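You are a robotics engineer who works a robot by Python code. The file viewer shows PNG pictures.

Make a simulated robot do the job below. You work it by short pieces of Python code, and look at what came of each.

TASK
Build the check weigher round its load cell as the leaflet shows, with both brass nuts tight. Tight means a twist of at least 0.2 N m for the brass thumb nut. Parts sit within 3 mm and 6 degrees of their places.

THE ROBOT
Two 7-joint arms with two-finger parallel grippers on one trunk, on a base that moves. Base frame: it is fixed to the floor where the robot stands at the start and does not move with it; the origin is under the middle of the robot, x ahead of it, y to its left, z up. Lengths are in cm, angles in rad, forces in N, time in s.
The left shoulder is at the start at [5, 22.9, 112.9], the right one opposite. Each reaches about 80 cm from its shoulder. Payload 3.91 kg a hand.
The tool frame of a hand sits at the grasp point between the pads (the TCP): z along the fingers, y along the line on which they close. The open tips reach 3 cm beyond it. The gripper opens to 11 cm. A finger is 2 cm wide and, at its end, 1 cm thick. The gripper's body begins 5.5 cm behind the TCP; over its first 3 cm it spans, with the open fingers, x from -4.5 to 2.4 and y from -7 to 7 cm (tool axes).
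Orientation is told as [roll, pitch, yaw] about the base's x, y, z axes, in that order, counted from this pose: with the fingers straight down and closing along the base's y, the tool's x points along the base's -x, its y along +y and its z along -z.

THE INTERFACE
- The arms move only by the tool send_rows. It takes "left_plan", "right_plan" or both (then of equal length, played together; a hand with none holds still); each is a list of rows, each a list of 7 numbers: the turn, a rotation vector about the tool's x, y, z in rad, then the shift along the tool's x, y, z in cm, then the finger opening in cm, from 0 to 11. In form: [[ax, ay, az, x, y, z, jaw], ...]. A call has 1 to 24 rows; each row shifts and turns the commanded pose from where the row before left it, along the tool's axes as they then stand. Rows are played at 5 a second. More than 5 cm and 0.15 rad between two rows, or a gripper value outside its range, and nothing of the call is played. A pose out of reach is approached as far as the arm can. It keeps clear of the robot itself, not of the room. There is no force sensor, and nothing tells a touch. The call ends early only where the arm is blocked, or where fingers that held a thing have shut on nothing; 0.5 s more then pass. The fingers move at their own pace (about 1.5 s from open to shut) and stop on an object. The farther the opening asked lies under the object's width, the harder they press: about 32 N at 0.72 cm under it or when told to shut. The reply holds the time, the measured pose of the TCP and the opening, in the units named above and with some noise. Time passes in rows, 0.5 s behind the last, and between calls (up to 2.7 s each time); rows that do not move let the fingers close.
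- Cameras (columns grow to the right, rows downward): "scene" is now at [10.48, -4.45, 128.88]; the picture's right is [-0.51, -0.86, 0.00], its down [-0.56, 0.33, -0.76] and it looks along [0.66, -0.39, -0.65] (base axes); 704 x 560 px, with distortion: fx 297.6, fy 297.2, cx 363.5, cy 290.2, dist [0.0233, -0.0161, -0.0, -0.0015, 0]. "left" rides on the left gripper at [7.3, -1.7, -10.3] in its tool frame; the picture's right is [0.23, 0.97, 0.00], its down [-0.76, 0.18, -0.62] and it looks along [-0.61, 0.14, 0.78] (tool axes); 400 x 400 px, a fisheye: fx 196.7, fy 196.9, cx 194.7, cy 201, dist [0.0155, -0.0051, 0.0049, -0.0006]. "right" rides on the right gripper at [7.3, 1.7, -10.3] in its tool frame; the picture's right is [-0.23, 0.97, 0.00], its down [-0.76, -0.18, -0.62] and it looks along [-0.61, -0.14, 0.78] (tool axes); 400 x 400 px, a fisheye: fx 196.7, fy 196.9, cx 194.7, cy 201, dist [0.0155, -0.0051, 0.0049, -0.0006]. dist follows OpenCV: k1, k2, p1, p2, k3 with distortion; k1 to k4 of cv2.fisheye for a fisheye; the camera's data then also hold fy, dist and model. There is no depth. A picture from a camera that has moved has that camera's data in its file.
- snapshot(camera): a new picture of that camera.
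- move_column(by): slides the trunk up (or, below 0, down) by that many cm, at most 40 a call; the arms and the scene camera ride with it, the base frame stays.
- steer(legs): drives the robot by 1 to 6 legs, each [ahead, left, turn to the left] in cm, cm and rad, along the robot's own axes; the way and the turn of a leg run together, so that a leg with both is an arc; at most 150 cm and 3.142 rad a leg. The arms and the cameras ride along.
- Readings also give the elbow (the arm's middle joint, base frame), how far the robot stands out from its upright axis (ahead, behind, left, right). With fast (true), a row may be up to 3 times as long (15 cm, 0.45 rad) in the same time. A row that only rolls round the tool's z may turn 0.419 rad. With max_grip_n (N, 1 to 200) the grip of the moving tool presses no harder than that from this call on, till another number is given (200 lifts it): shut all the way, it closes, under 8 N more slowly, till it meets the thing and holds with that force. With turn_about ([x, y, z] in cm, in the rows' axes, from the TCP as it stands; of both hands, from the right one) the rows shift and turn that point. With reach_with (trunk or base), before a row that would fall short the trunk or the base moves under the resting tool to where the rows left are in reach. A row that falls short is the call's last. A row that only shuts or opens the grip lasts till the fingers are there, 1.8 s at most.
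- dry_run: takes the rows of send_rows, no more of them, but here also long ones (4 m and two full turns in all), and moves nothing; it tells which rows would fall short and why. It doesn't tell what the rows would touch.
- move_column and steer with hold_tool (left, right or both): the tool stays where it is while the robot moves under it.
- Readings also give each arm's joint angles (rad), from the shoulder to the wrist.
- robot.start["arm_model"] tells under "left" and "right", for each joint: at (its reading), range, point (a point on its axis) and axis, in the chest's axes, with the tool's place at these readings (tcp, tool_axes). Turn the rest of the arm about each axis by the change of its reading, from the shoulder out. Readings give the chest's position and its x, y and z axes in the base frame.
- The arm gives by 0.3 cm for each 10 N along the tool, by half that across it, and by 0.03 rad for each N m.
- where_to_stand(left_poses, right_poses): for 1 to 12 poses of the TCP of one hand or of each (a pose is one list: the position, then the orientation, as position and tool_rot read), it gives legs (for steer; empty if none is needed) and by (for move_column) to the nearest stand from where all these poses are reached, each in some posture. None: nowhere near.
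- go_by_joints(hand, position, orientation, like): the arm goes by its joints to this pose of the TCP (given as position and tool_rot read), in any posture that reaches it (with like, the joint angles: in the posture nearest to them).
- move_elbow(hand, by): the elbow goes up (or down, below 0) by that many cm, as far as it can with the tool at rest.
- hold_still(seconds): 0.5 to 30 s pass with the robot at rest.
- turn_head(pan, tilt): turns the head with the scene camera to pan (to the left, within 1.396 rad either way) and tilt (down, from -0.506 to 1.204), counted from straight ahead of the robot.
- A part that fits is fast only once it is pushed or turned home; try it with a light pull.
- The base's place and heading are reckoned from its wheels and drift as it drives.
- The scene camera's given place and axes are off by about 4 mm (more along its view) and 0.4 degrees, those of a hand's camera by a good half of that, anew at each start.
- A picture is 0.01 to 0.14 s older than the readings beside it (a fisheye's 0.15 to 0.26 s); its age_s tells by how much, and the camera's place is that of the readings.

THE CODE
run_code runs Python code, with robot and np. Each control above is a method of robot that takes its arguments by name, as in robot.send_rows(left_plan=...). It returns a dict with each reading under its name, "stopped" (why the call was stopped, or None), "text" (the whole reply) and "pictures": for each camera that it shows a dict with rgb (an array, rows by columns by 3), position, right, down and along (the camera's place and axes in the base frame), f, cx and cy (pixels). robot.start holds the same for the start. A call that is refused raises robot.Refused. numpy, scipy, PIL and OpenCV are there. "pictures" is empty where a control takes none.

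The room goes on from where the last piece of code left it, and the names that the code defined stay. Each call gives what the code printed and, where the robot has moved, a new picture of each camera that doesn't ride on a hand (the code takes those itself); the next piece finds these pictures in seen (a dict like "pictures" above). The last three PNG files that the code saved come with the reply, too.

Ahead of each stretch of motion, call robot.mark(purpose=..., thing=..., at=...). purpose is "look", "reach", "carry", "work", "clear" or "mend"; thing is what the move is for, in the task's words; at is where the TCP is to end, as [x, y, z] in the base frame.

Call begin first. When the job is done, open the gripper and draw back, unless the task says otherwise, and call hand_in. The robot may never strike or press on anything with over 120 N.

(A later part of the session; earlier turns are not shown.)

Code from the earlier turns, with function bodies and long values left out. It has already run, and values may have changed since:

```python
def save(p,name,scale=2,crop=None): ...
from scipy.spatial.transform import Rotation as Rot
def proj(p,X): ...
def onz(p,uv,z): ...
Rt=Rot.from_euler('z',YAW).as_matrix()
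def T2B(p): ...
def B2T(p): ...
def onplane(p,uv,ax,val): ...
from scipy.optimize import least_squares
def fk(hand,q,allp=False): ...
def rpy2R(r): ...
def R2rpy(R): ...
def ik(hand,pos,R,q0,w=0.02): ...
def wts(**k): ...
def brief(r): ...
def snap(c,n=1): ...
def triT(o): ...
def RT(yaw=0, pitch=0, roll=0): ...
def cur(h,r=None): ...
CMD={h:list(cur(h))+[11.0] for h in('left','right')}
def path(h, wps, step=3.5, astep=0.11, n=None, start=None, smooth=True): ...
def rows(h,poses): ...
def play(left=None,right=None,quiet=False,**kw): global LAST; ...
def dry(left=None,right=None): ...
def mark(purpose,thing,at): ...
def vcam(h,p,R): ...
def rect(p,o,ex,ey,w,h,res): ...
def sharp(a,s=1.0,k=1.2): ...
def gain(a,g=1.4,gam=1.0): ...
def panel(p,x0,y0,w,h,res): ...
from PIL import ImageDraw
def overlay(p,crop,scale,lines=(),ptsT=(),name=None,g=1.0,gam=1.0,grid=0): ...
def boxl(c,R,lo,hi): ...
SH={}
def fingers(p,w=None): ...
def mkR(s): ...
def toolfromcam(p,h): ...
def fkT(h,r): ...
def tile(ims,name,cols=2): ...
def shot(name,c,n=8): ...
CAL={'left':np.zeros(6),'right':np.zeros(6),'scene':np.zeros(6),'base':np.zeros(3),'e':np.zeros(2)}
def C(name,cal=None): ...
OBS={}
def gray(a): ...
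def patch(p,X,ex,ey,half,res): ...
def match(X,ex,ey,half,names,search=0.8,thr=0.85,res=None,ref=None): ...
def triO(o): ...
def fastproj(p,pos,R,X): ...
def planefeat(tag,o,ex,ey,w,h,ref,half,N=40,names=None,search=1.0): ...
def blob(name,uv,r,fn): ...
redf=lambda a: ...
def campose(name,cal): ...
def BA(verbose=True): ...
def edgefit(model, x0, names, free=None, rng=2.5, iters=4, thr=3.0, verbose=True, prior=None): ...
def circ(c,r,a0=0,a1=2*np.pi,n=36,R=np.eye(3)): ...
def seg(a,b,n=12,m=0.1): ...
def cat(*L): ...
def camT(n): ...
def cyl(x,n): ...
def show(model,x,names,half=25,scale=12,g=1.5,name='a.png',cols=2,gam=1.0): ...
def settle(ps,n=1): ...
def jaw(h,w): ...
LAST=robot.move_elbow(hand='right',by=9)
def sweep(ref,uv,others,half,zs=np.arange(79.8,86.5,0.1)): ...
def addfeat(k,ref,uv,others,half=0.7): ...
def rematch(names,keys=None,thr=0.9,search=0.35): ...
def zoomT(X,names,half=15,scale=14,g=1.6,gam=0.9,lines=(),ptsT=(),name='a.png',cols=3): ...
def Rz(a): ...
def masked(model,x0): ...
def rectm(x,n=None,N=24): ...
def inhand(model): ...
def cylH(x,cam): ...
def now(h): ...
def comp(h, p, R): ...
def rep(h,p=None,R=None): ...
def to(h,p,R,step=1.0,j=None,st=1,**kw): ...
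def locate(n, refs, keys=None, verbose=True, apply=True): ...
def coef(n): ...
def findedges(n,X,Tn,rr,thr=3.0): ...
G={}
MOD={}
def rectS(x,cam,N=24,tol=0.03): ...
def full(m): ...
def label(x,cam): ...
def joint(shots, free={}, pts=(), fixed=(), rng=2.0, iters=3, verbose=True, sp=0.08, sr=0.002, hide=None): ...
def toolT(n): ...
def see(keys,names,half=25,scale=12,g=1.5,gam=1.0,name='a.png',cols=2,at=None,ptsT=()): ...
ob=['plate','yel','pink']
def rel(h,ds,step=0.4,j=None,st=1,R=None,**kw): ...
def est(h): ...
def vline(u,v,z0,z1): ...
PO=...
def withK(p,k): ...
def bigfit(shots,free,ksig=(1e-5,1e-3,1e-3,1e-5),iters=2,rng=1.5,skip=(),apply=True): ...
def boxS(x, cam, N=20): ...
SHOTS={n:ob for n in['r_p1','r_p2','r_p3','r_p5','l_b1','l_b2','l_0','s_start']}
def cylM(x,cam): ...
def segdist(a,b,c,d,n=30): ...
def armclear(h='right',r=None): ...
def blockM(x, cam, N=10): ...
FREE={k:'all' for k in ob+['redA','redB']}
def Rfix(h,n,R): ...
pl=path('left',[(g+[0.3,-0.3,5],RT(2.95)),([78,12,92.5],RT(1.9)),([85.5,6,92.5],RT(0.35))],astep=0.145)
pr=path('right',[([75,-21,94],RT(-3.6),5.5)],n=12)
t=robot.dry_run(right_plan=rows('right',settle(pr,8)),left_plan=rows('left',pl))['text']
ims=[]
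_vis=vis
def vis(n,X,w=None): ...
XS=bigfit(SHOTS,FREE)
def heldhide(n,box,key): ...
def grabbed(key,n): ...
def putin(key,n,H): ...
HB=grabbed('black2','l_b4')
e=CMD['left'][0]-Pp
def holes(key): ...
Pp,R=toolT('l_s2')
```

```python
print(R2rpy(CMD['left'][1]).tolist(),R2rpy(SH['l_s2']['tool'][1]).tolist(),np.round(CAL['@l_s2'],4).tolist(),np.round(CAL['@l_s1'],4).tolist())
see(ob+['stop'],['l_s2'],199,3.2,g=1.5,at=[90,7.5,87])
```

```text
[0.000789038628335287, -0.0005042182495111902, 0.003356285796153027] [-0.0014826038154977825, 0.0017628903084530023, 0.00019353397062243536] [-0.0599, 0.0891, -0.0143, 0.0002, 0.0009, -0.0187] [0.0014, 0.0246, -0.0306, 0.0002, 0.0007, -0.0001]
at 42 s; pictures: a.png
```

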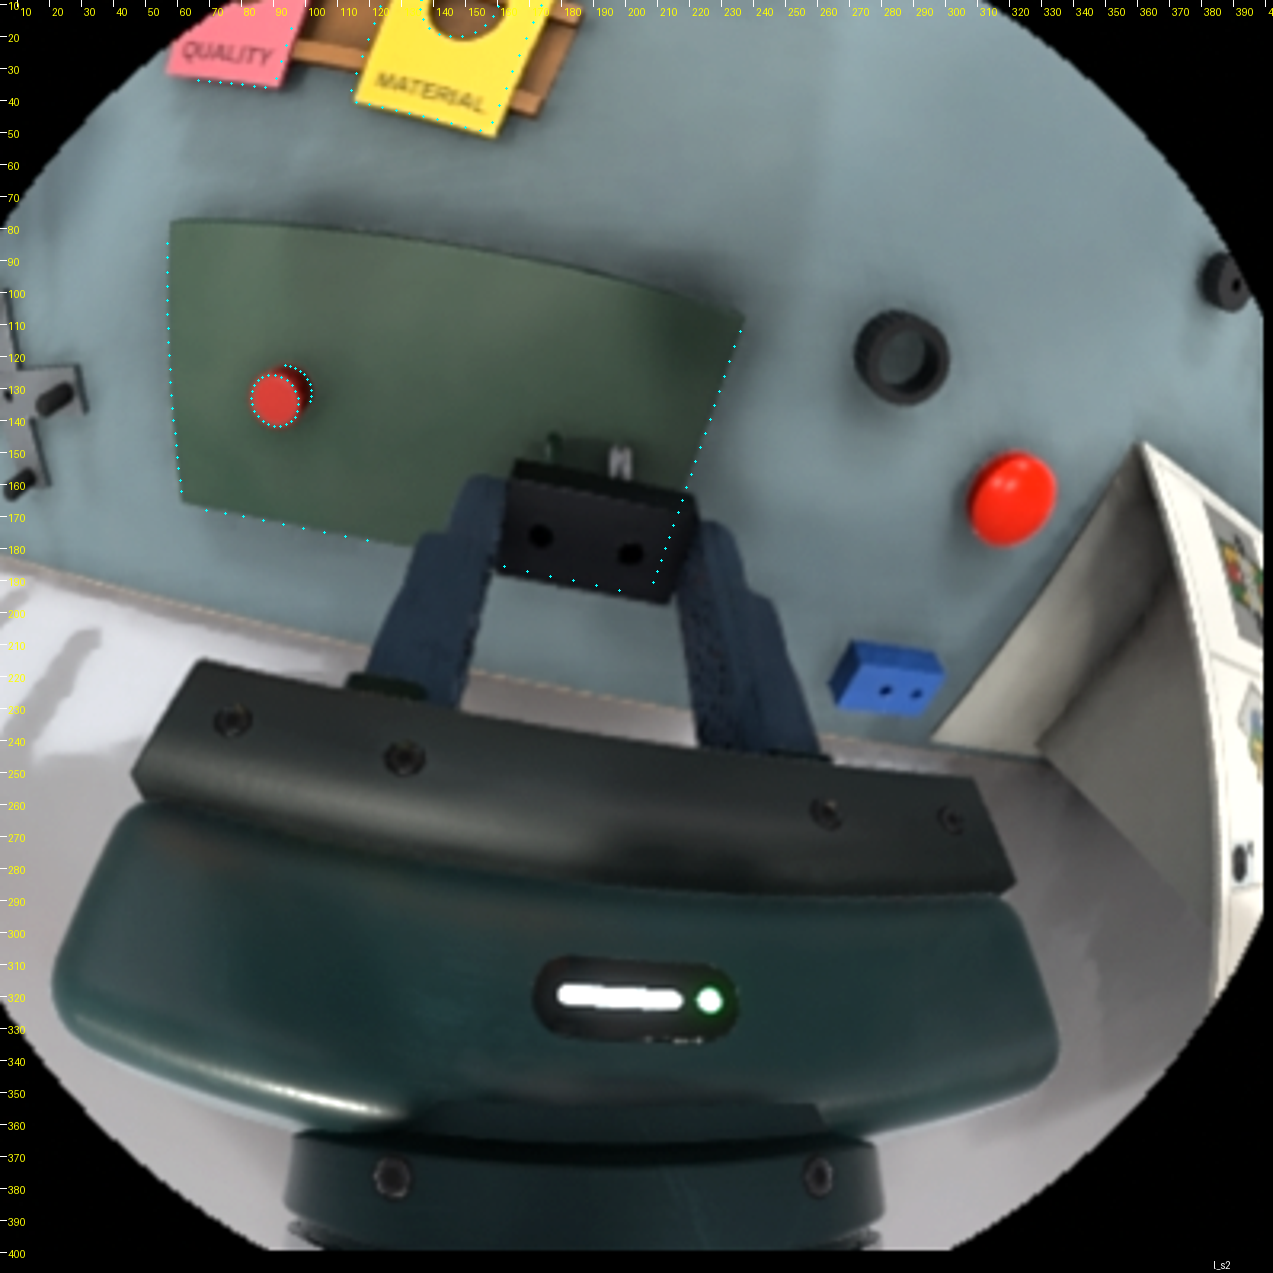

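```python
old=SH['l_s2']['rgb'].astype(int)
a=shot('l_s2','left');print(np.abs(old-a['rgb']).max());CAL['@l_s2']=np.zeros(6)
see(ob+['stop'],['l_s2'],110,6,g=1.5,at=[83,1,81.3],ptsT=[[87.04,6.28,81.4],[87.06,4.06,81.4]])
```

```text
5
at 42 s; pictures: a.png
```

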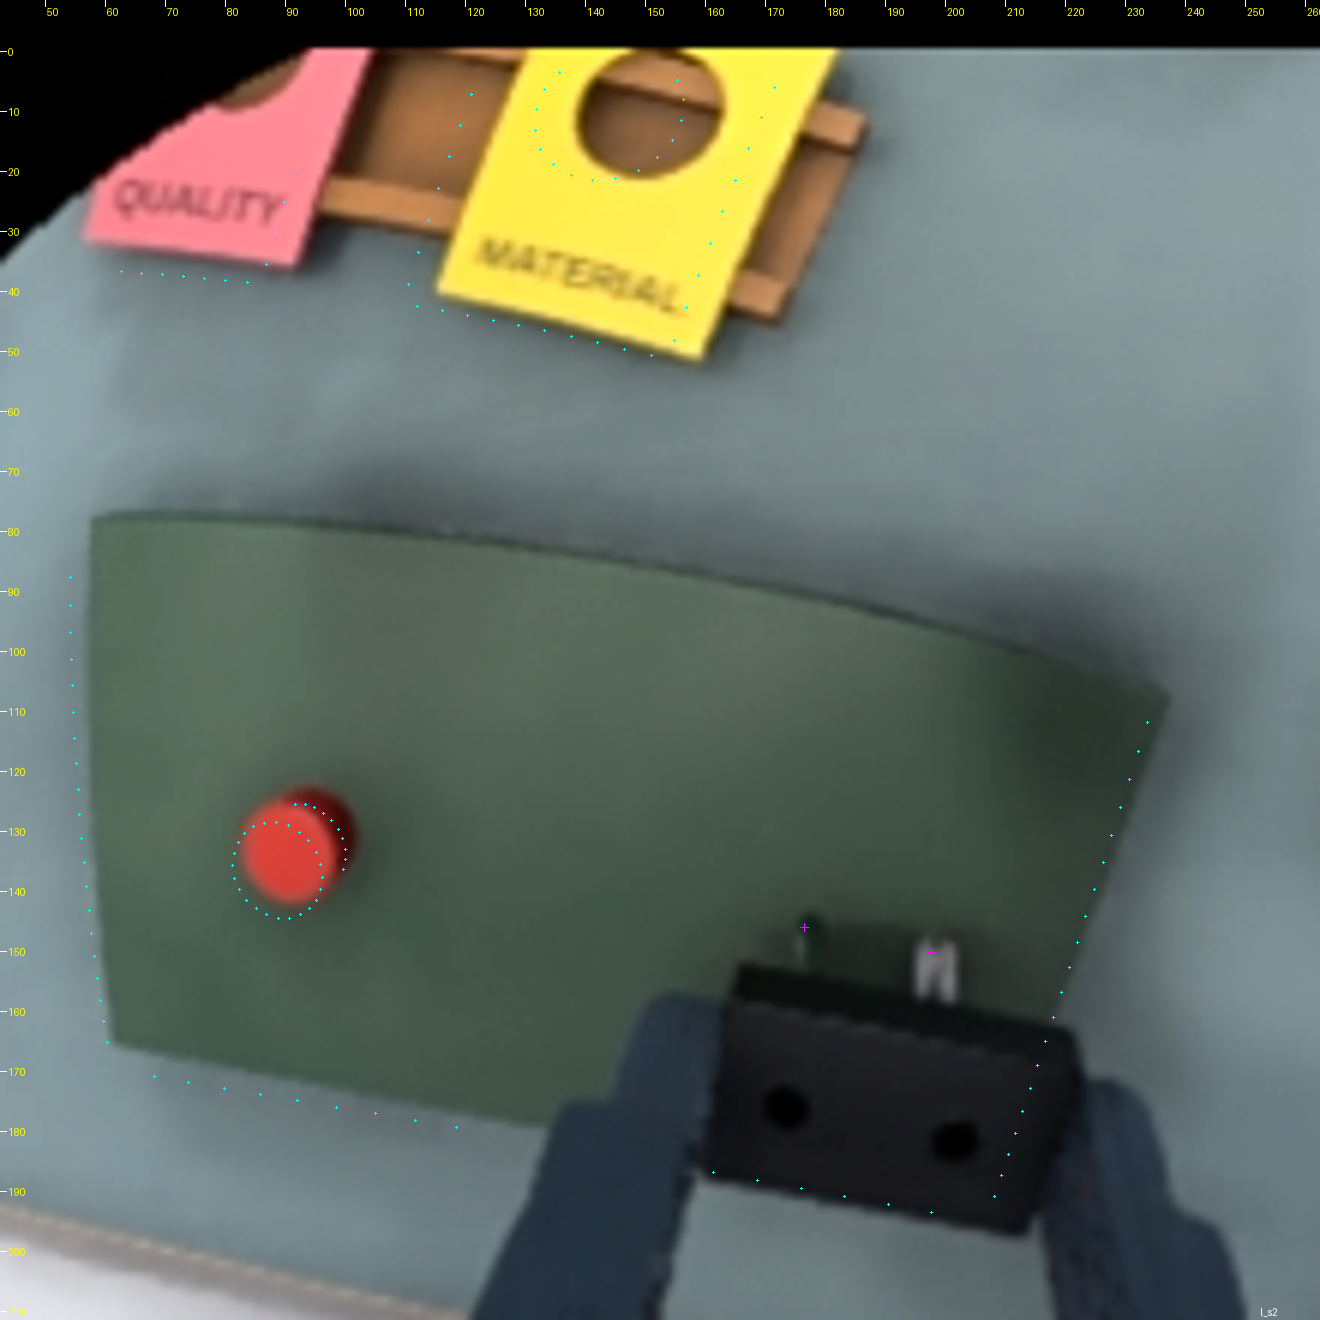

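```python
print(SH['l_s2']['age_s'],LAST['time'])
LAST=robot.hold_still(seconds=0.5)
a=shot('l_s2','left');print(a['age_s'],np.abs(old-a['rgb']).max());est('left');print(LAST['left_joint angles'])
see(ob+['stop'],['l_s2'],110,6,g=1.5,at=[83,1,81.3],ptsT=[[87.04,6.28,81.4],[87.06,4.06,81.4]])
```

```text
0.235 41.8
0.242 152
left cam [86.93  5.58 89.79] tcp [86.94  5.44 89.86] fk [86.98  5.59 89.93] cmd [86.91  5.43 89.92] mean-cmd [ 0.04  0.11 -0.06] rerr [-0.0022, 0.0021, -0.0021] w 4.51
[1.51, 0.318, -1.948, 1.239, -1.494, 1.176, -2.218]
at 42 s; pictures: scene, a.png
```

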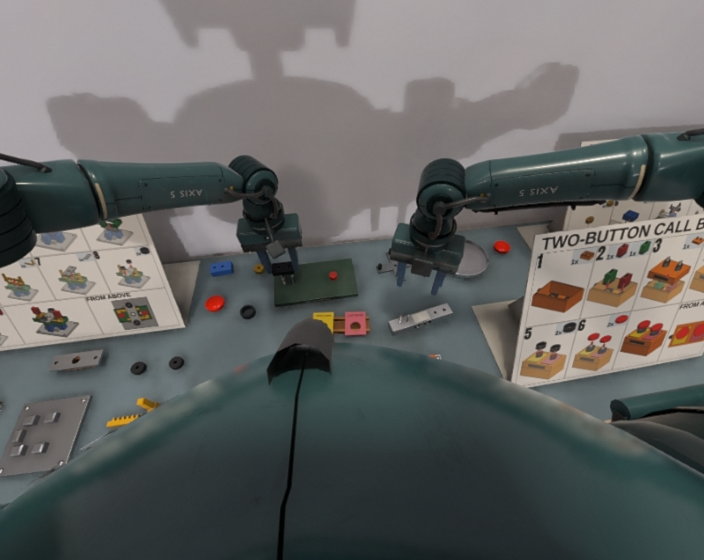

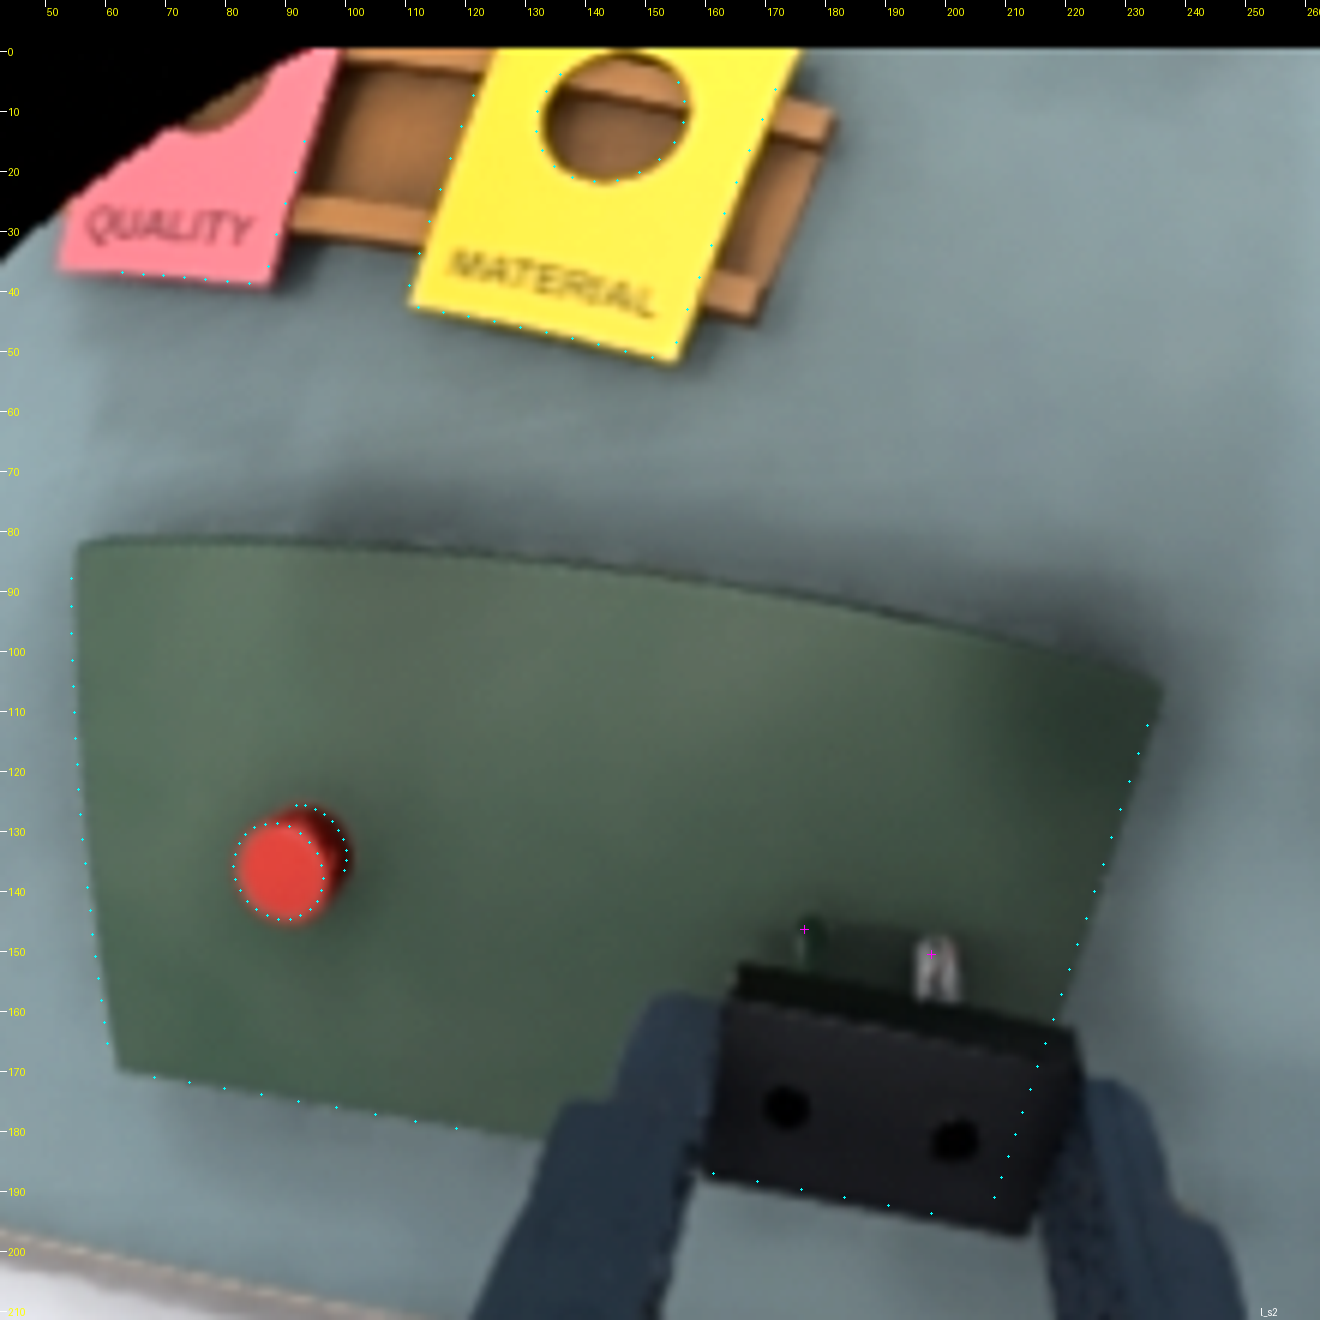

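```python
STUD=np.array([87.045,6.28,81.4]);PIN=np.array([87.06,4.07,81.4])
joint({'l_s2':ob+['stop']},hide=heldhide('l_s2',[190,175,35,26],'black2'),pts=[(lambda g:STUD,'l_s2',(198.8,149.9),.25),(lambda g:PIN,'l_s2',(177.9,145.8),.25)])
putin('black2','l_s2',HB);joint({'l_s2':['black2']},{'black2':[0,1,3]},fixed=['l_s2'])
Pp,R=toolT('l_s2');print(Pp,R2rpy(R).tolist(),holes('black2'))
```

```text
{'l_s2/plate': (38, 0.1), 'l_s2/yel': (41, 0.1), 'l_s2/pink': (12, 0.1), 'l_s2/stop': (34, 0.11)}
pts [[-0.0, 0.8], [-0.1, 0.7]]
{'l_s2': [0.01, -0.09, -0.01]}
{'l_s2/black2': (61, 0.2)}
black2 [86.923, 5.458, 87.47, 3.142, 1.365, 2.236, 1.05, 1.266, 0.28, -0.92, 0.31]
{}
[86.95  5.47 89.77] [-0.0016707565873385448, 0.0012316721206195869, -0.0002620424743087396] [array([86.92,  4.19, 87.47]), array([86.92,  6.38, 87.47])]
at 42 s; pictures: none, as the robot has not moved
```

```python
def settle(ps,n=2): return list(ps)+[ps[-1]]*n
t0=LAST['time']
rel('left',[[0.10,-0.11,-0.35],[0,0,-0.95]],step=0.3,st=2);print(LAST['time']-t0)
def check(h,n,key,H,box,lm=None,pts=()):
    shot(n,h);joint({n:lm or ob+['stop']},hide=heldhide(n,box,key),verbose=False,pts=pts)
    putin(key,n,H);joint({n:[key]},{key:[0,1,3]},fixed=[n],verbose=False)
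    Pp,R=toolT(n);print(n,'tool',Pp,np.round(R2rpy(R),3).tolist(),'tool-cmd',Pp-CMD[h][0],'holes',holes(key),'inhand',grabbed(key,n))
check('left','l_s3','black2',HB,[190,175,35,26])
see(['black2'],['l_s3'],45,10,g=2,gam=.8,at=[87,5,85],ptsT=[STUD,PIN])
```

```text
left cam [87.07  5.39 88.37] tcp [87.01  5.43 88.51] fk [86.96  5.49 88.37] cmd [87.01  5.32 88.62] mean-cmd [ 0.    0.12 -0.2 ] rerr [-0.0007, 0.0022, -0.0015] w 4.51
1.5
l_s3 tool [86.98  5.34 88.44] [-0.0, 0.002, 0.002] tool-cmd [-0.02  0.02 -0.18] holes [array([86.95,  4.04, 86.14]), array([86.94,  6.23, 86.14])] inhand (array([ 0.03, -0.03,  2.3 ]), np.float64(3.145188661664225))
at 44 s; pictures: scene, a.png
```

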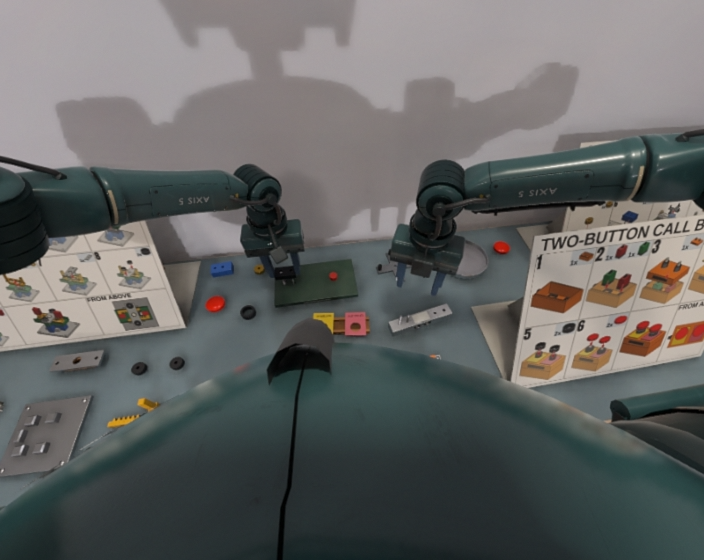

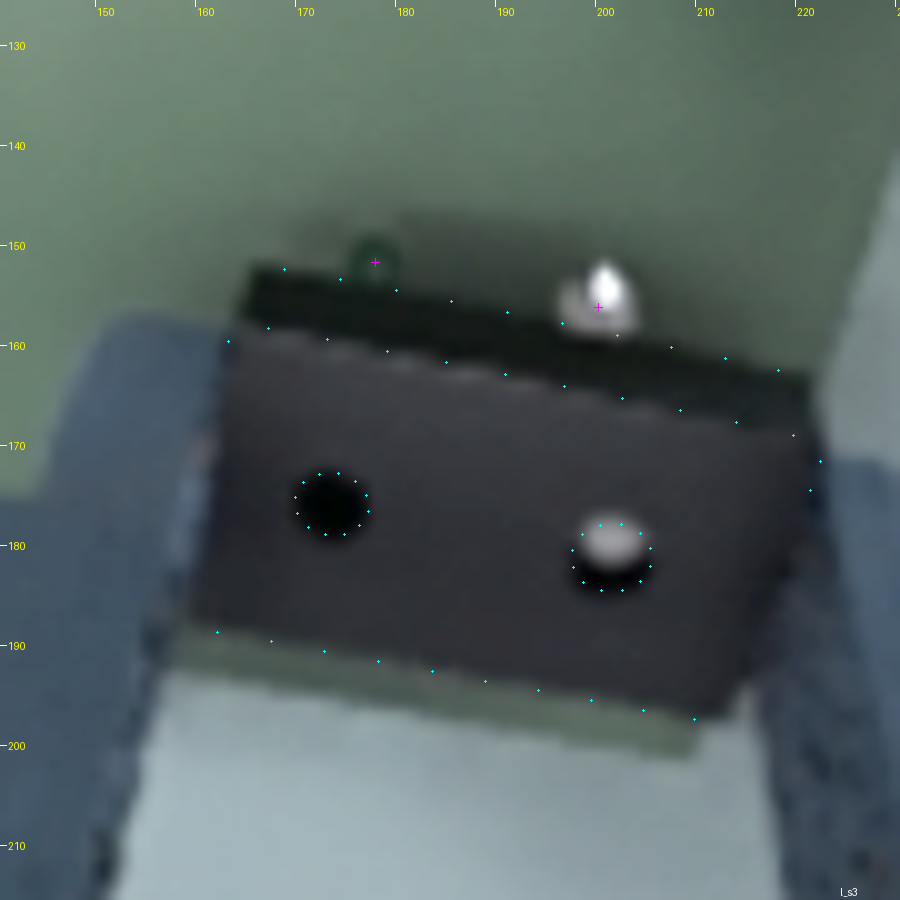

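```python
rel('left',[[0.05,0.02,-1.0],[0,0,-1.0]],step=0.4,st=2)
check('left','l_s4','black2',HB,[190,175,35,26])
if toolT('l_s4')[0][2]-CMD['left'][0][2]<0.05 and abs(grabbed('black2','l_s4')[0][0]-HB[0][0])<0.06:
    rel('left',[[0,0,-1.75]],step=0.45,st=2)
    check('left','l_s5','black2',HB,[190,175,35,26])
    see(['black2'],['l_s4','l_s5'],40,8,g=2,gam=.8,at=[87,5,83])
else: see(['black2'],['l_s4'],40,8,g=2,gam=.8,at=[87,5,83])
```

```text
left cam [86.96  5.42 86.52] tcp [86.94  5.28 86.5 ] fk [87.    5.45 86.47] cmd [87.06  5.34 86.62] mean-cmd [-0.09  0.05 -0.12] rerr [-0.0012, 0.0039, -0.0031] w 4.51
l_s4 tool [87.01  5.33 86.55] [0.001, 0.003, 0.001] tool-cmd [-0.05 -0.01 -0.07] holes [array([86.97,  4.06, 84.25]), array([86.96,  6.25, 84.25])] inhand (array([ 0.03, -0.01,  2.3 ]), np.float64(3.1435412031931755))
left cam [87.05  5.26 84.87] tcp [87.03  5.35 85.04] fk [87.04  5.48 84.97] cmd [87.06  5.34 84.87] mean-cmd [-0.02  0.03  0.09] rerr [-0.0052, 0.0018, -0.0015] w 4.51
l_s5 tool [86.99  5.33 85.01] [-0.0, 0.0, 0.0] tool-cmd [-0.06 -0.01  0.14] holes [array([86.95,  3.99, 82.71]), array([86.95,  6.17, 82.71])] inhand (array([ 0.04, -0.07,  2.3 ]), np.float64(3.142692553258957))
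at 47 s; pictures: scene, a.png
```

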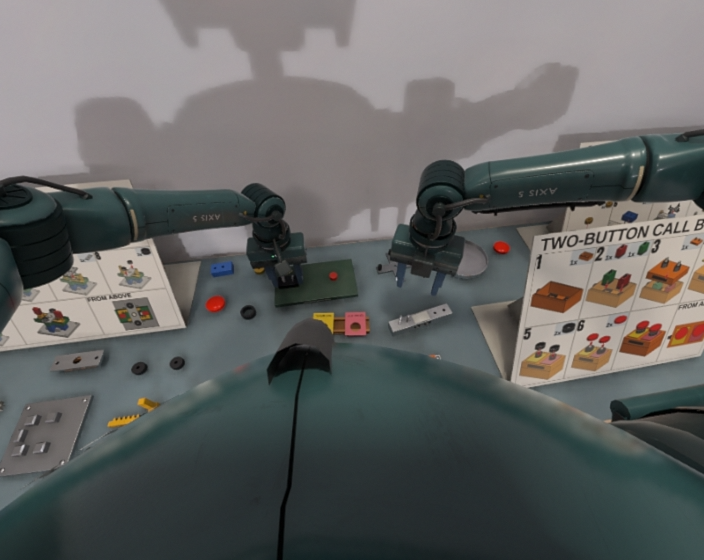

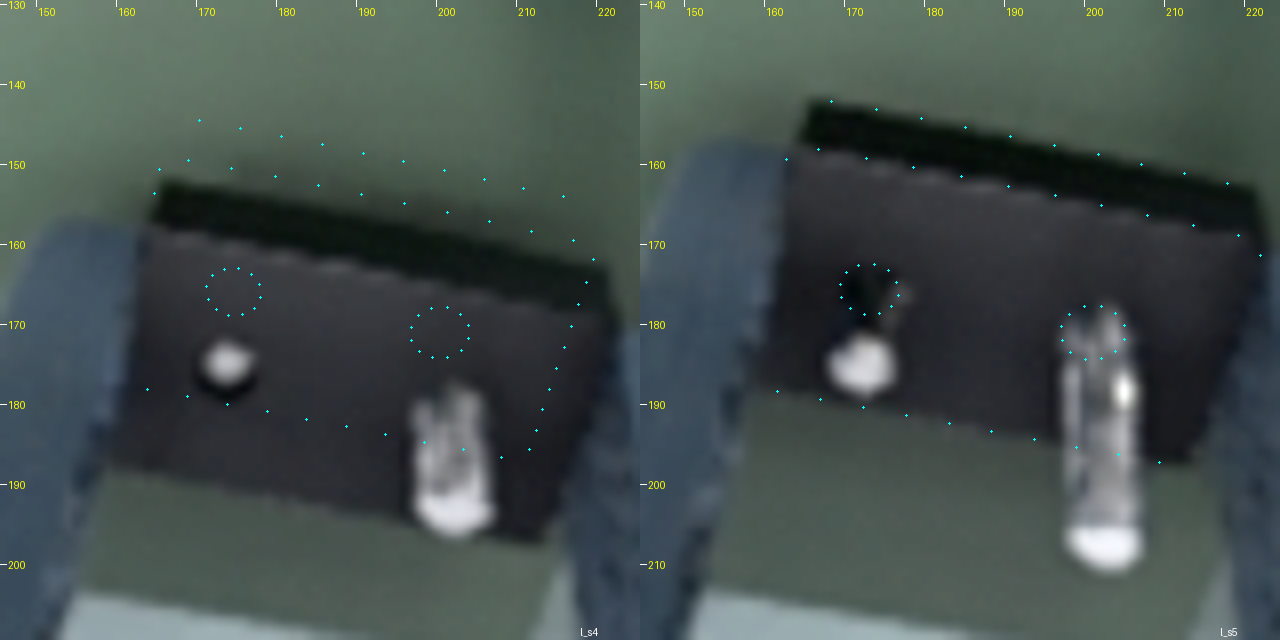

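```python
mark('clear','black spacer',[79,18.5,95])
p0=CMD['left'][0]+[0,0,0.15];Rr=CMD['left'][1]
ps=[(CMD['left'][0],Rr,6.0)]+path('left',[(p0+[0,0,5],Rr,6.0),([84,11,93.5],RT(0.15),5.5),([79,18.5,95],RT(0.3),5.0)],step=2.8,start=(CMD['left'][0],Rr,6.0))
play(left=settle(ps));a=shot('l_n1','left');s=shot('s_8','scene');b=shot('r_c2b','right')
c=C('r_c2');cs=B2T(onz(c,np.array([(624,214),(664,254),(468,450),(429,424),(589,288),(623,255)])/2.5-.3,82.2));print(cs)
d=cs[2:4].mean(0)-cs[:2].mean(0);ya=np.arctan2(d[1],d[0])-np.pi/2;ce=cs[:4].mean(0)
MOD['cell']=lambda x,cam:blockM(x,cam,16);G['cell']=np.array([*ce,ya,np.linalg.norm(cs[0]-cs[1])/2,np.linalg.norm(d)/2,2.2,-np.linalg.norm(cs[4]-ce),.3,-np.linalg.norm(cs[5]-ce),.33])
joint({'s_8':['plate','pink','stop'],'l_n1':ob+['stop']},verbose=False)
joint({n:['cell'] for n in('r_c2','r_c1','r_p1','s_8')},{'cell':[0,1,2,3,4,5,7,8,9,10]},fixed=['r_c2','r_c1','r_p1','s_8'])
see(['cell'],['r_c2','r_c1','r_p1','s_8'],55,6,g=1.3)
save(a,'b.png',2)
```

```text
left at [79.07 18.79 94.8 ] err [ 0.07  0.29 -0.2 ] rerr [-0.003, 0.001, 0.003] w 5.08 elbow [ 60.81  40.   124.78] q [1.702, 0.826, -2.039, 1.784, -1.555, 1.189, -1.904] chest [ 33.54  -4.21 122.85]
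[[ 75.69 -29.27  82.2 ]
 [ 73.14 -29.81  82.2 ]
 [ 70.55 -16.16  82.2 ]
 [ 73.03 -15.64  82.2 ]
 [ 73.78 -26.02  82.2 ]
 [ 74.16 -28.17  82.2 ]]
{'r_c2/cell': (97, 0.09), 'r_c1/cell': (50, 0.24), 'r_p1/cell': (44, 0.2), 's_8/cell': (114, 0.16)}
cell [73.097, -22.668, 81.998, 0.184, 1.309, 7.009, 2.2, -3.417, 0.278, -5.616, 0.322]
{}
at 49 s; pictures: scene, a.png, b.png
```

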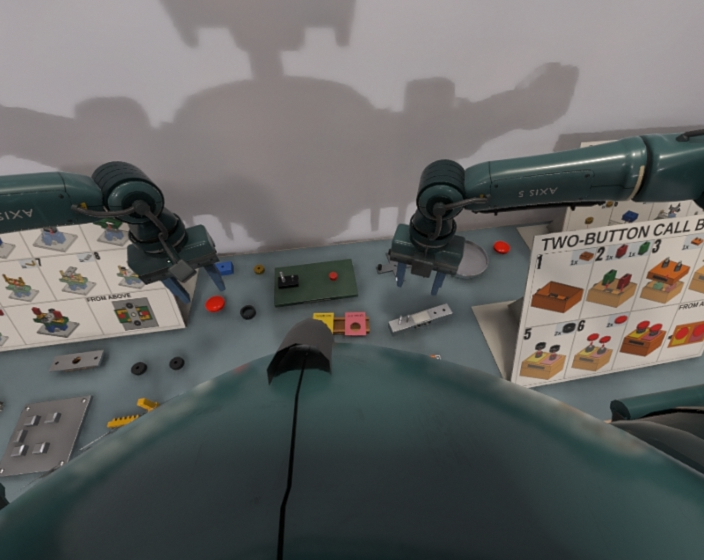

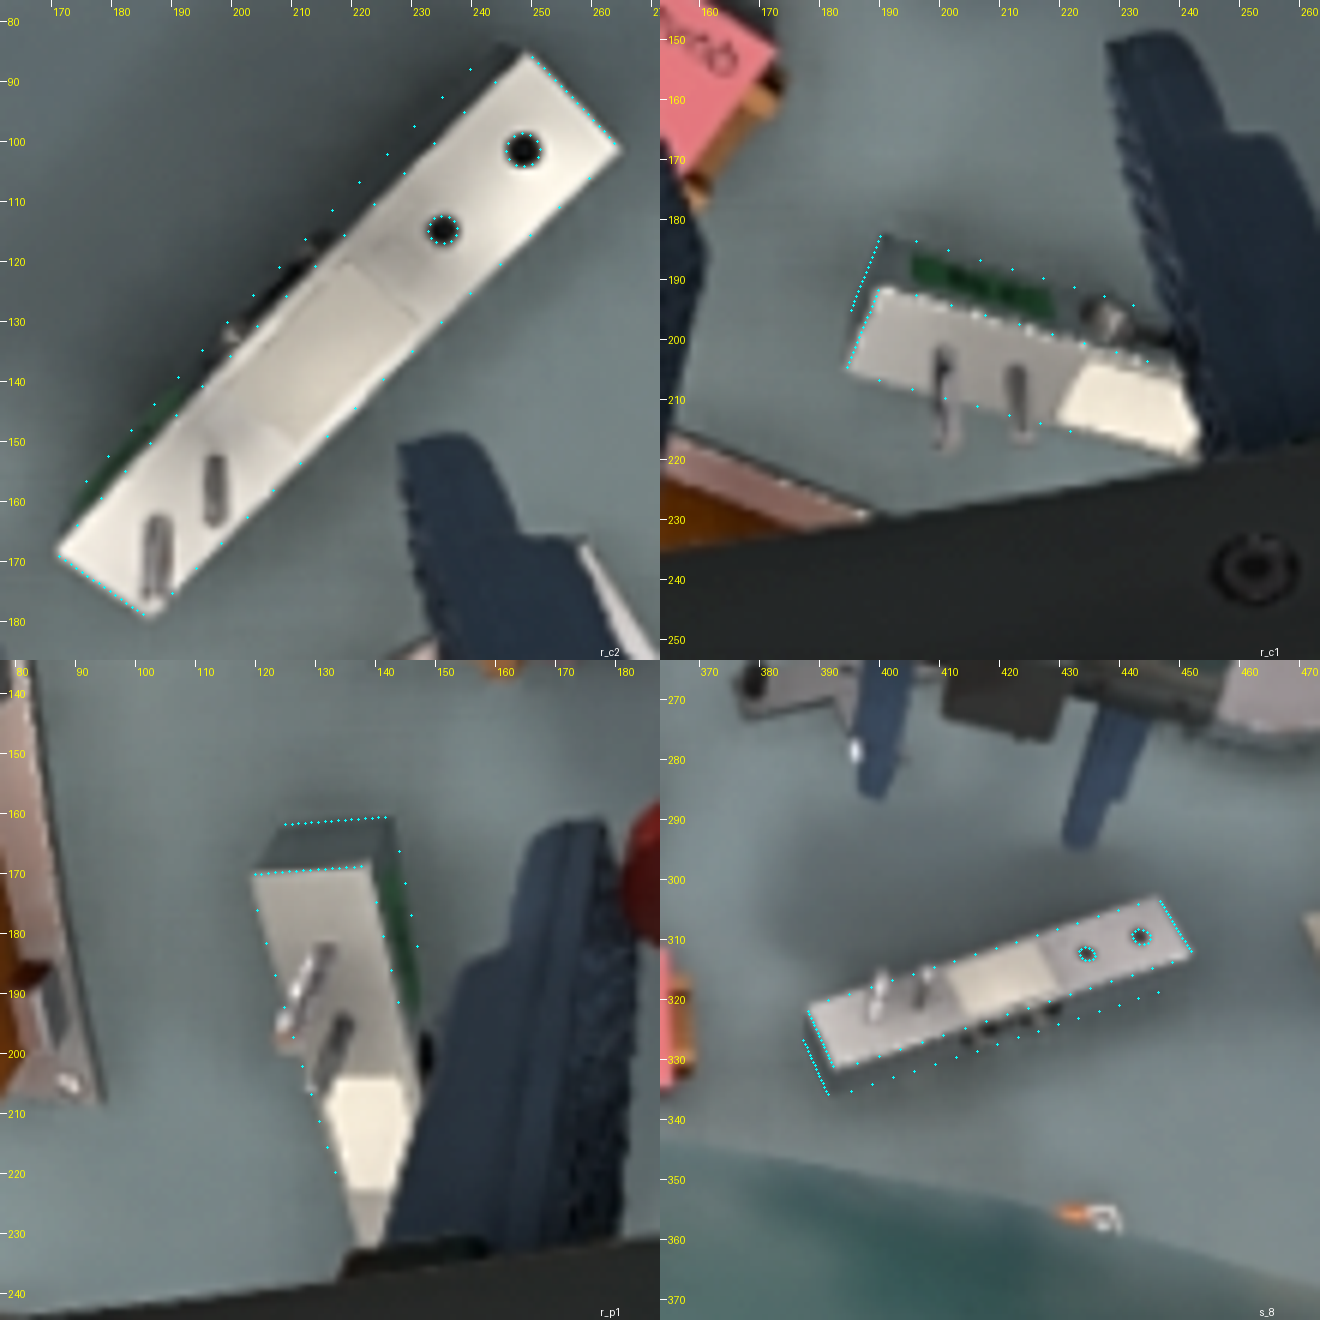

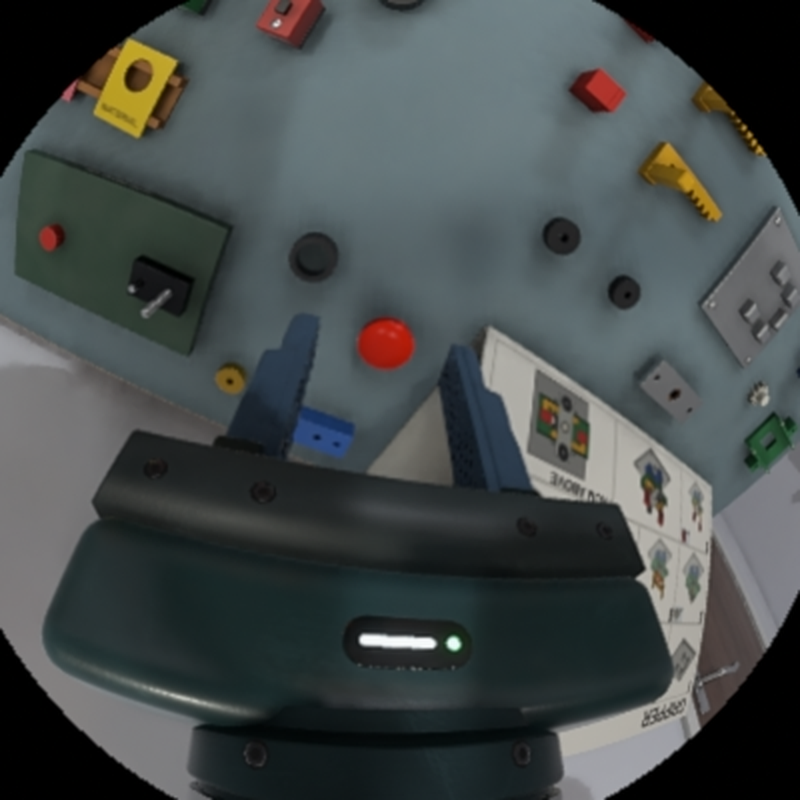

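```python
def simarm(h,poses,q=None,r=None,show=True):
    r=r or LAST;q=np.array(r[h+'_joint angles'] if q is None else q);Cm=np.array(r['chest axes']).T;out=[]
    for p,R,j in poses:
        q,e=ik(h,Cm.T@(T2B(p)-r['chest position']),Cm.T@Rt@R,q,w=0.05);rr=dict(r);rr[h+'_joint angles']=q;out.append((q,e,armclear(h,rr)))
    if show: print('q',np.round(q,2),'maxerr',round(max(o[1] for o in out),2),'min clear',np.min([o[2] for o in out],0))
    return q
x=G['cell'];ax=Rz(x[3])@[0,1,0]
Rc=RT(-1.5*np.pi+x[3],-0.25);gc=np.r_[(x[:3]-2.0*ax)[:2],83.5]
pc=path('right',[(gc+[0,0,4],Rc),(gc,Rc)])
simarm('right',pc)
q=np.array(LAST['right_joint angles']);Cm=np.array(LAST['chest axes']).T;p0_,R0_=fk('right',q)
for q3 in(-2.2,-2.4,-2.55):
    s_=least_squares(lambda z:np.r_[fk('right',z)[0]-p0_,20*Rot.from_matrix(R0_.T@fk('right',z)[1]).as_rotvec(),10*(z[2]-q3)],q);q=s_.x
    print(q3,np.round(q,2),'elbow',B2T(Cm@fk('right',q,True)[2][3]+LAST['chest position']));simarm('right',pc,q)
```

```text
q [ 1.34  0.66 -1.99  1.82 -2.03  1.32  2.71] maxerr 0.0 min clear [12.6  5.1]
-2.2 [ 1.81  0.64 -2.2   1.92 -1.55  1.05  1.66] elbow [ 63.73 -44.54 127.73]
q [ 1.59  0.52 -2.32  1.82 -1.88  1.09  2.81] maxerr 0.0 min clear [16.4  7.5]
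-2.4 [ 1.95  0.54 -2.4   1.92 -1.43  0.88  1.65] elbow [ 64.35 -41.89 131.65]
q [ 1.74  0.37 -2.55  1.82 -1.75  0.88  2.87] maxerr 0.0 min clear [20.1 10.1]
-2.55 [ 2.05  0.42 -2.55  1.92 -1.31  0.74  1.61] elbow [ 64.66 -38.97 134.64]
q [ 1.74  0.35 -2.57  1.82 -1.75  0.87  2.87] maxerr 0.0 min clear [20.3 10.3]
at 49 s; pictures: none, as the robot has not moved
```

```python
mark('reach','load cell',gc)
LAST=robot.move_elbow(hand='right',by=9);print(LAST['stopped'],B2T(LAST['right_elbow']))
pc=path('right',[(gc+[0,0,3.6],Rc)],step=2.0,astep=0.13);simarm('right',pc)
t=robot.dry_run(right_plan=rows('right',pc+[(gc,Rc,5.5)]))['text'];print(t)
if 'every row' in t:
    play(right=settle(pc));print(armclear())
    a=shot('r_c3','right');joint({'r_c3':['cell','plate','stop']});Pp,R=toolT('r_c3');print(Pp,Pp-CMD['right'][0],Rot.from_matrix(R@Rc.T).as_rotvec().tolist());est('right')
    see(['cell','plate'],['r_c3'],190,3,g=1.2,at=gc)
```

```text
None [ 64.3  -41.99 131.34]
q [ 1.82  0.42 -2.52  1.89 -1.71  0.94  2.83] maxerr 0.0 min clear [22.5 11.6]
every row is in reach
right at [ 73.43 -24.6   87.14] err [-0.04  0.04  0.04] rerr [0.002, -0.004, -0.0] w 5.51 elbow [ 64.36 -44.23 121.35] q [1.557, 0.632, -2.14, 1.894, -1.899, 1.258, 2.756] chest [ 33.52  -4.35 122.7 ]
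[np.float64(16.3), np.float64(8.0)]
{'r_c3/cell': (52, 0.1)}
{'r_c3': [-0.1, 0.01, 0.02]}
[ 73.54 -24.61  87.02] [ 0.08  0.02 -0.08] [-0.00035085687170630743, -0.0029942594310340158, -0.0014393460423929795]
right cam [ 73.65 -24.62  87.  ] tcp [ 73.43 -24.6   87.14] fk [ 73.47 -24.64  87.06] cmd [ 73.46 -24.63  87.1 ] mean-cmd [ 0.05  0.02 -0.03] rerr [-0.0005, -0.0037, -0.0007] w 5.51
at 53 s; pictures: scene, a.png
```

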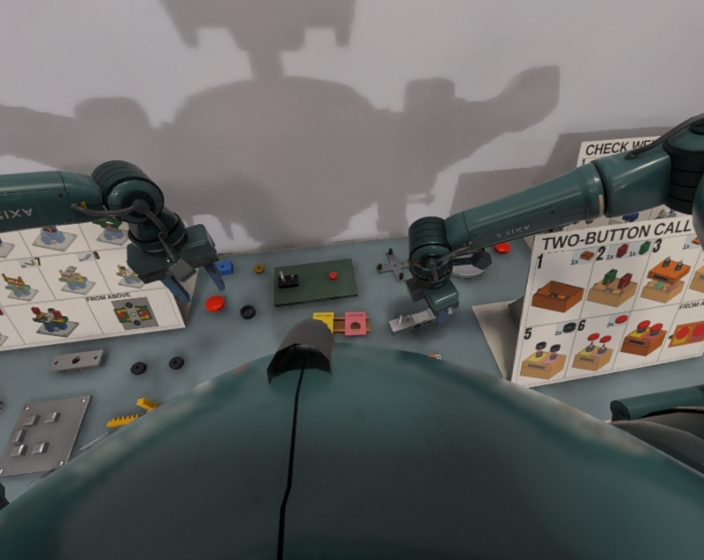

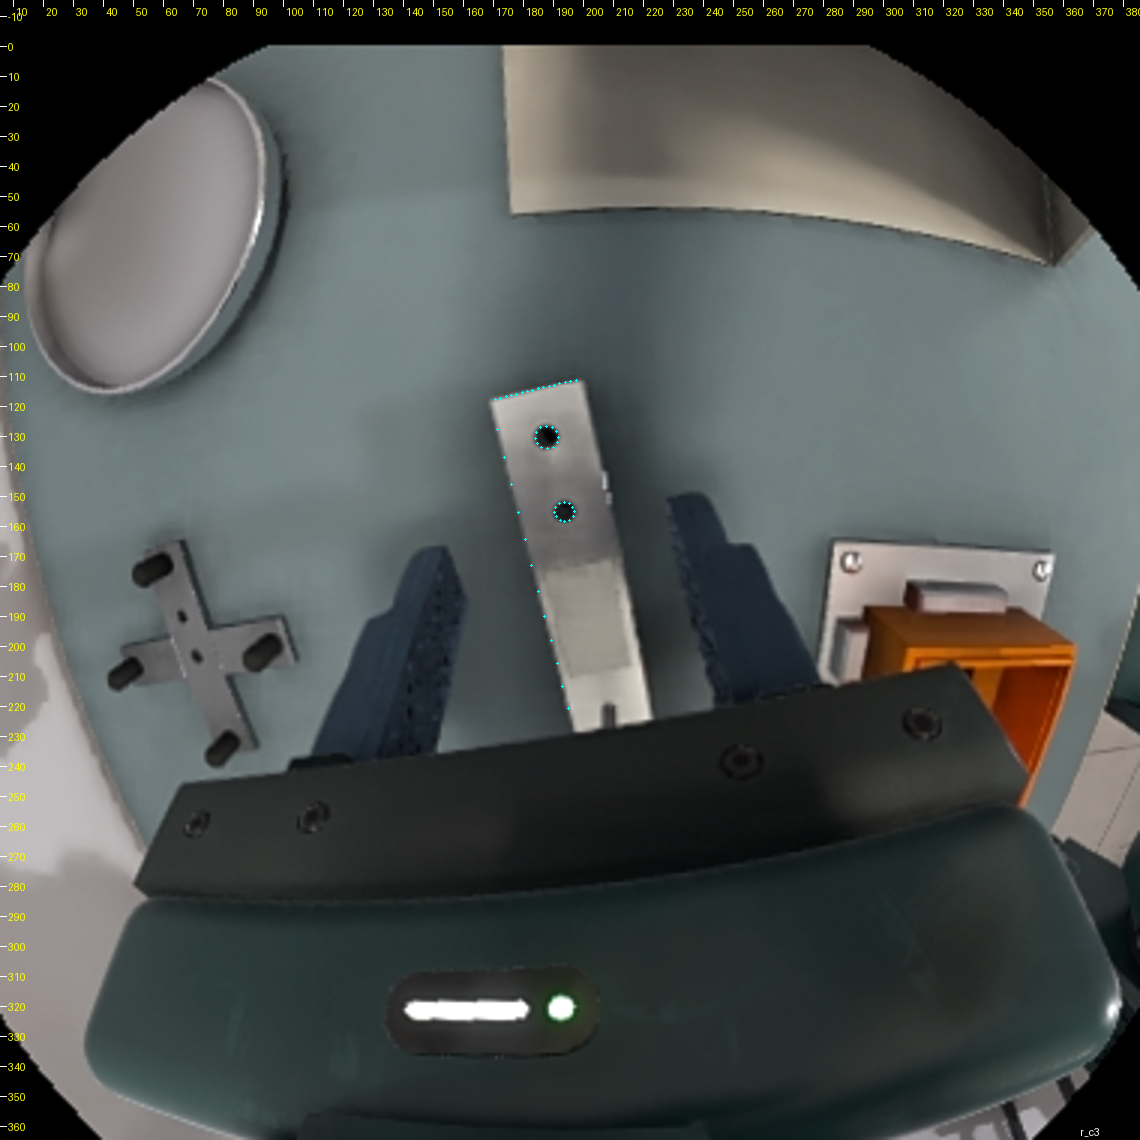

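```python
g=gc+[-0.05,0,0.03]
play(right=path('right',[(g,Rc,4.2)],step=1.3)+[(g,Rc,0.0)]);print(armclear())
a=shot('r_c4','right');est('right')
MOD['cell2']=MOD['cell'];G['cell2']=G['cell'].copy()
# spider model
def spiderM(x,cam):
    u,v,z,a,L,w,t,ho,r1,r2=x[:10];Rm=Rz(a);c=np.array([u,v,z]);S_=[];
    for k in range(4):
        Q=Rm@Rz(k*np.pi/2)
        for p,q,n in(([w,w,0],[L,w,0],6),([L,w,0],[L,-w,0],4),([L,-w,0],[w,-w,0],6)): S_.append(seg(c+Q@p,c+Q@q,n,.12))
    X,T=cat(*S_);nrm=np.c_[-T[:,1],T[:,0],0*T[:,0]];d=cam-X;s=(d*nrm).sum(1);D=np.linalg.norm(d,axis=1);px=t*s/D*197/D;m=(px<.15)|(px>1.6)
    for k in range(4):
        pc_=c+Rm@Rz(k*np.pi/2)@[x[10],0,0]
        for hh in np.linspace(0,x[11],6):
            Y=X+d*(hh/d[:,2:]);m&=np.linalg.norm((Y-pc_)[:,:2],axis=1)>0.75
    X,T=cat((X,T),circ(c,r1,n=12),circ(c+Rm@[0,ho,0],r2,n=12))
    return X,T,np.r_[m,np.ones(24,bool)]
MOD['spider']=spiderM
c=C('r_c2');cs=B2T(onz(c,np.array([(282,114),(306,84),(369,49),(244,207),(371,157),(346,186)])/2.5-.3,80.3));print(cs)
d=cs[0]-cs[1];G['spider']=np.array([*cs[0],np.arctan2(*(cs[3]-cs[2])[1::-1])-np.pi/2,np.linalg.norm(cs[2]-cs[3])/2,np.linalg.norm(cs[4]-cs[5])/2,.4,-np.linalg.norm(d),.32,.28,3.8,1.6])
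joint({n:['spider'] for n in('r_c2','r_c1','r_p1')},{'spider':[0,1,2,3,4,5,7,8,9]},fixed=['r_c2','r_c1','r_p1'])
joint({'r_c3':['spider','cell']});joint({'r_c4':['spider','cell2']},{'cell2':[0,1,3]})
SHOTS.update({'r_c3':['spider','cell'],'r_c4':['spider'],'r_c2':ob+['stop','spider','cell'],'r_c1':ob+['stop','spider','cell'],'r_p1':ob+['spider','cell'],'l_s2':['yel','pink','stop'],'s_8':['plate','pink','stop','cell']})
FREE['cell']=[0,1,2,3,4,7,8,9,10];FREE['spider']=[0,1,2,3,4,5,7,8,9]
XS=bigfit(SHOTS,FREE);print({k:XS[k] for k in list(PO)+['studt']})
G['cell2']=G['cell'].copy();joint({'r_c4':['cell2']},{'cell2':[0,1,3]},fixed=['r_c4']);print(toolT('r_c4')[0])
see(['spider','cell2'],['r_c4'],110,5,g=1.3,at=[77,-23,81]);see(['spider'],['r_c1','r_c2'],42,8,name='b.png')
```

```text
right at [ 73.45 -24.54  83.54] err [0.04 0.1  0.01] rerr [0.001, -0.004, 0.005] w 2.57 elbow [ 64.23 -44.01 118.19] q [1.429, 0.616, -2.101, 1.82, -1.986, 1.246, 2.749] chest [ 33.54  -4.2  122.84]
[np.float64(13.5), np.float64(5.8)]
right cam [ 73.39 -24.47  83.49] tcp [ 73.45 -24.54  83.54] fk [ 73.37 -24.36  83.46] cmd [ 73.41 -24.63  83.53] mean-cmd [-0.01  0.18 -0.03] rerr [-0.0005, -0.0015, 0.0073] w 2.57
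[[ 89.46 -20.78  80.3 ]
 [ 89.65 -22.57  80.3 ]
 [ 88.77 -25.68  80.3 ]
 [ 87.68 -16.16  80.3 ]
 [ 84.71 -22.25  80.3 ]
 [ 84.52 -20.46  80.3 ]]
{'r_c2/spider': (43, 0.2), 'r_c1/spider': (60, 0.26), 'r_p1/spider': (18, 0.25)}
spider [89.431, -20.793, 80.275, 0.119, 4.698, 1.078, 0.4, -1.808, 0.308, 0.268, 3.8, 1.6]
{}
{'r_c3/spider': (53, 0.23), 'r_c3/cell': (52, 0.13)}
{'r_c3': [-0.11, 0.0, 0.03]}
{'r_c4/spider': (48, 0.18), 'r_c4/cell2': (47, 0.19)}
cell2 [73.05, -22.704, 81.998, 0.187, 1.309, 7.009, 2.2, -3.417, 0.278, -5.616, 0.322]
{'r_c4': [0.01, -0.01, -0.0]}
cost 990.3017753347518 61.82406302687095
left [0.2709, -0.3278, -0.4571, 0.0014, 0.0037, 0.0003] sd [0.024, 0.027, 0.049, 0.001, 0.001, 0.001]
right [0.1576, 0.03, 0.0969, 0.0019, 0.0002, -0.0011] sd [0.02, 0.024, 0.044, 0.001, 0.001, 0.001]
scene [0.1738, 0.1364, -1.0579, -0.0058, 0.0022, -0.0004] sd [0.088, 0.098, 0.061, 0.002, 0.001, 0.001]
e [0.0746, -0.031] sd [0.017, 0.013]
Kleft [0.0, 0.0, -0.0, 0.0] sd [0.0, 0.001, 0.001, 0.0]
Kright [-0.0, 0.0, 0.0, -0.0] sd [0.0, 0.001, 0.001, 0.0]
Kscene [0.0, -0.0, -0.0, -0.0] sd [0.0, 0.001, 0.001, 0.0]
left offset in tool [ 0.59  0.14 -0.15]
right offset in tool [-0.12  0.13  0.06]
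plate [87.118, -0.735, 81.27, 0.008, 5.477, 9.476, 1.076] sd [0.02, 0.02, 0.05, 0.0, 0.01, 0.01, 0.01]
yel [75.177, -1.663, 81.166, -0.13, 2.758, 2.207, -0.858, 1.114] sd [0.02, 0.02, 0.05, 0.0, 0.0, 0.0, 0.01, 0.0]
pink [74.275, -8.589, 81.186, -0.131, 2.757, 2.205, -0.873, 1.109] sd [0.02, 0.02, 0.05, 0.0, 0.01, 0.01, 0.01, 0.0]
redA [50.542, -50.125, 80.872, 0.885, 0.97] sd [0.04, 0.06, 0.09, 0.01, 0.04]
redB [52.458, -57.356, 80.929, 0.888, 1.032] sd [0.04, 0.09, 0.13, 0.01, 0.03]
stop [87.132, -5.118, 82.469, 0.89, 1.0] sd [0.02, 0.02, 0.05, 0.0]
black [73.078, 18.674, 81.152, 0.024, 1.365, 2.236, 1.05, 1.266, 0.28, -0.92, 0.31] sd [0.03, 0.03, 0.06, 0.0, 0.01]
cell [73.112, -22.674, 81.974, 0.187, 1.31, 7.009, 2.2, -3.409, 0.285, -5.623, 0.323] sd [0.03, 0.03, 0.05, 0.0, 0.01, 0.02, 0.01, 0.01, 0.01]
spider [89.455, -20.803, 80.261, 0.117, 4.807, 1.08, 0.4, -1.785, 0.299, 0.26, 3.8, 1.6] sd [0.03, 0.03, 0.05, 0.0, 0.02, 0.01, 0.02, 0.01, 0.01]
{'pinb': array([87.06,  4.07, 81.42]), 'pint': array([87.07,  4.08, 83.79]), 'cFL': array([81.55,  8.65, 81.23]), 'peg': array([87.1 , -5.09, 82.02]), 'studt': array([87.05,  6.31, 85.64])}
{'r_c4/cell2': (47, 0.2)}
cell2 [73.065, -22.717, 81.974, 0.187, 1.31, 7.009, 2.2, -3.409, 0.285, -5.623, 0.323]
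{}
[ 73.41 -24.49  83.48]
at 54 s; pictures: scene, a.png, b.png
```

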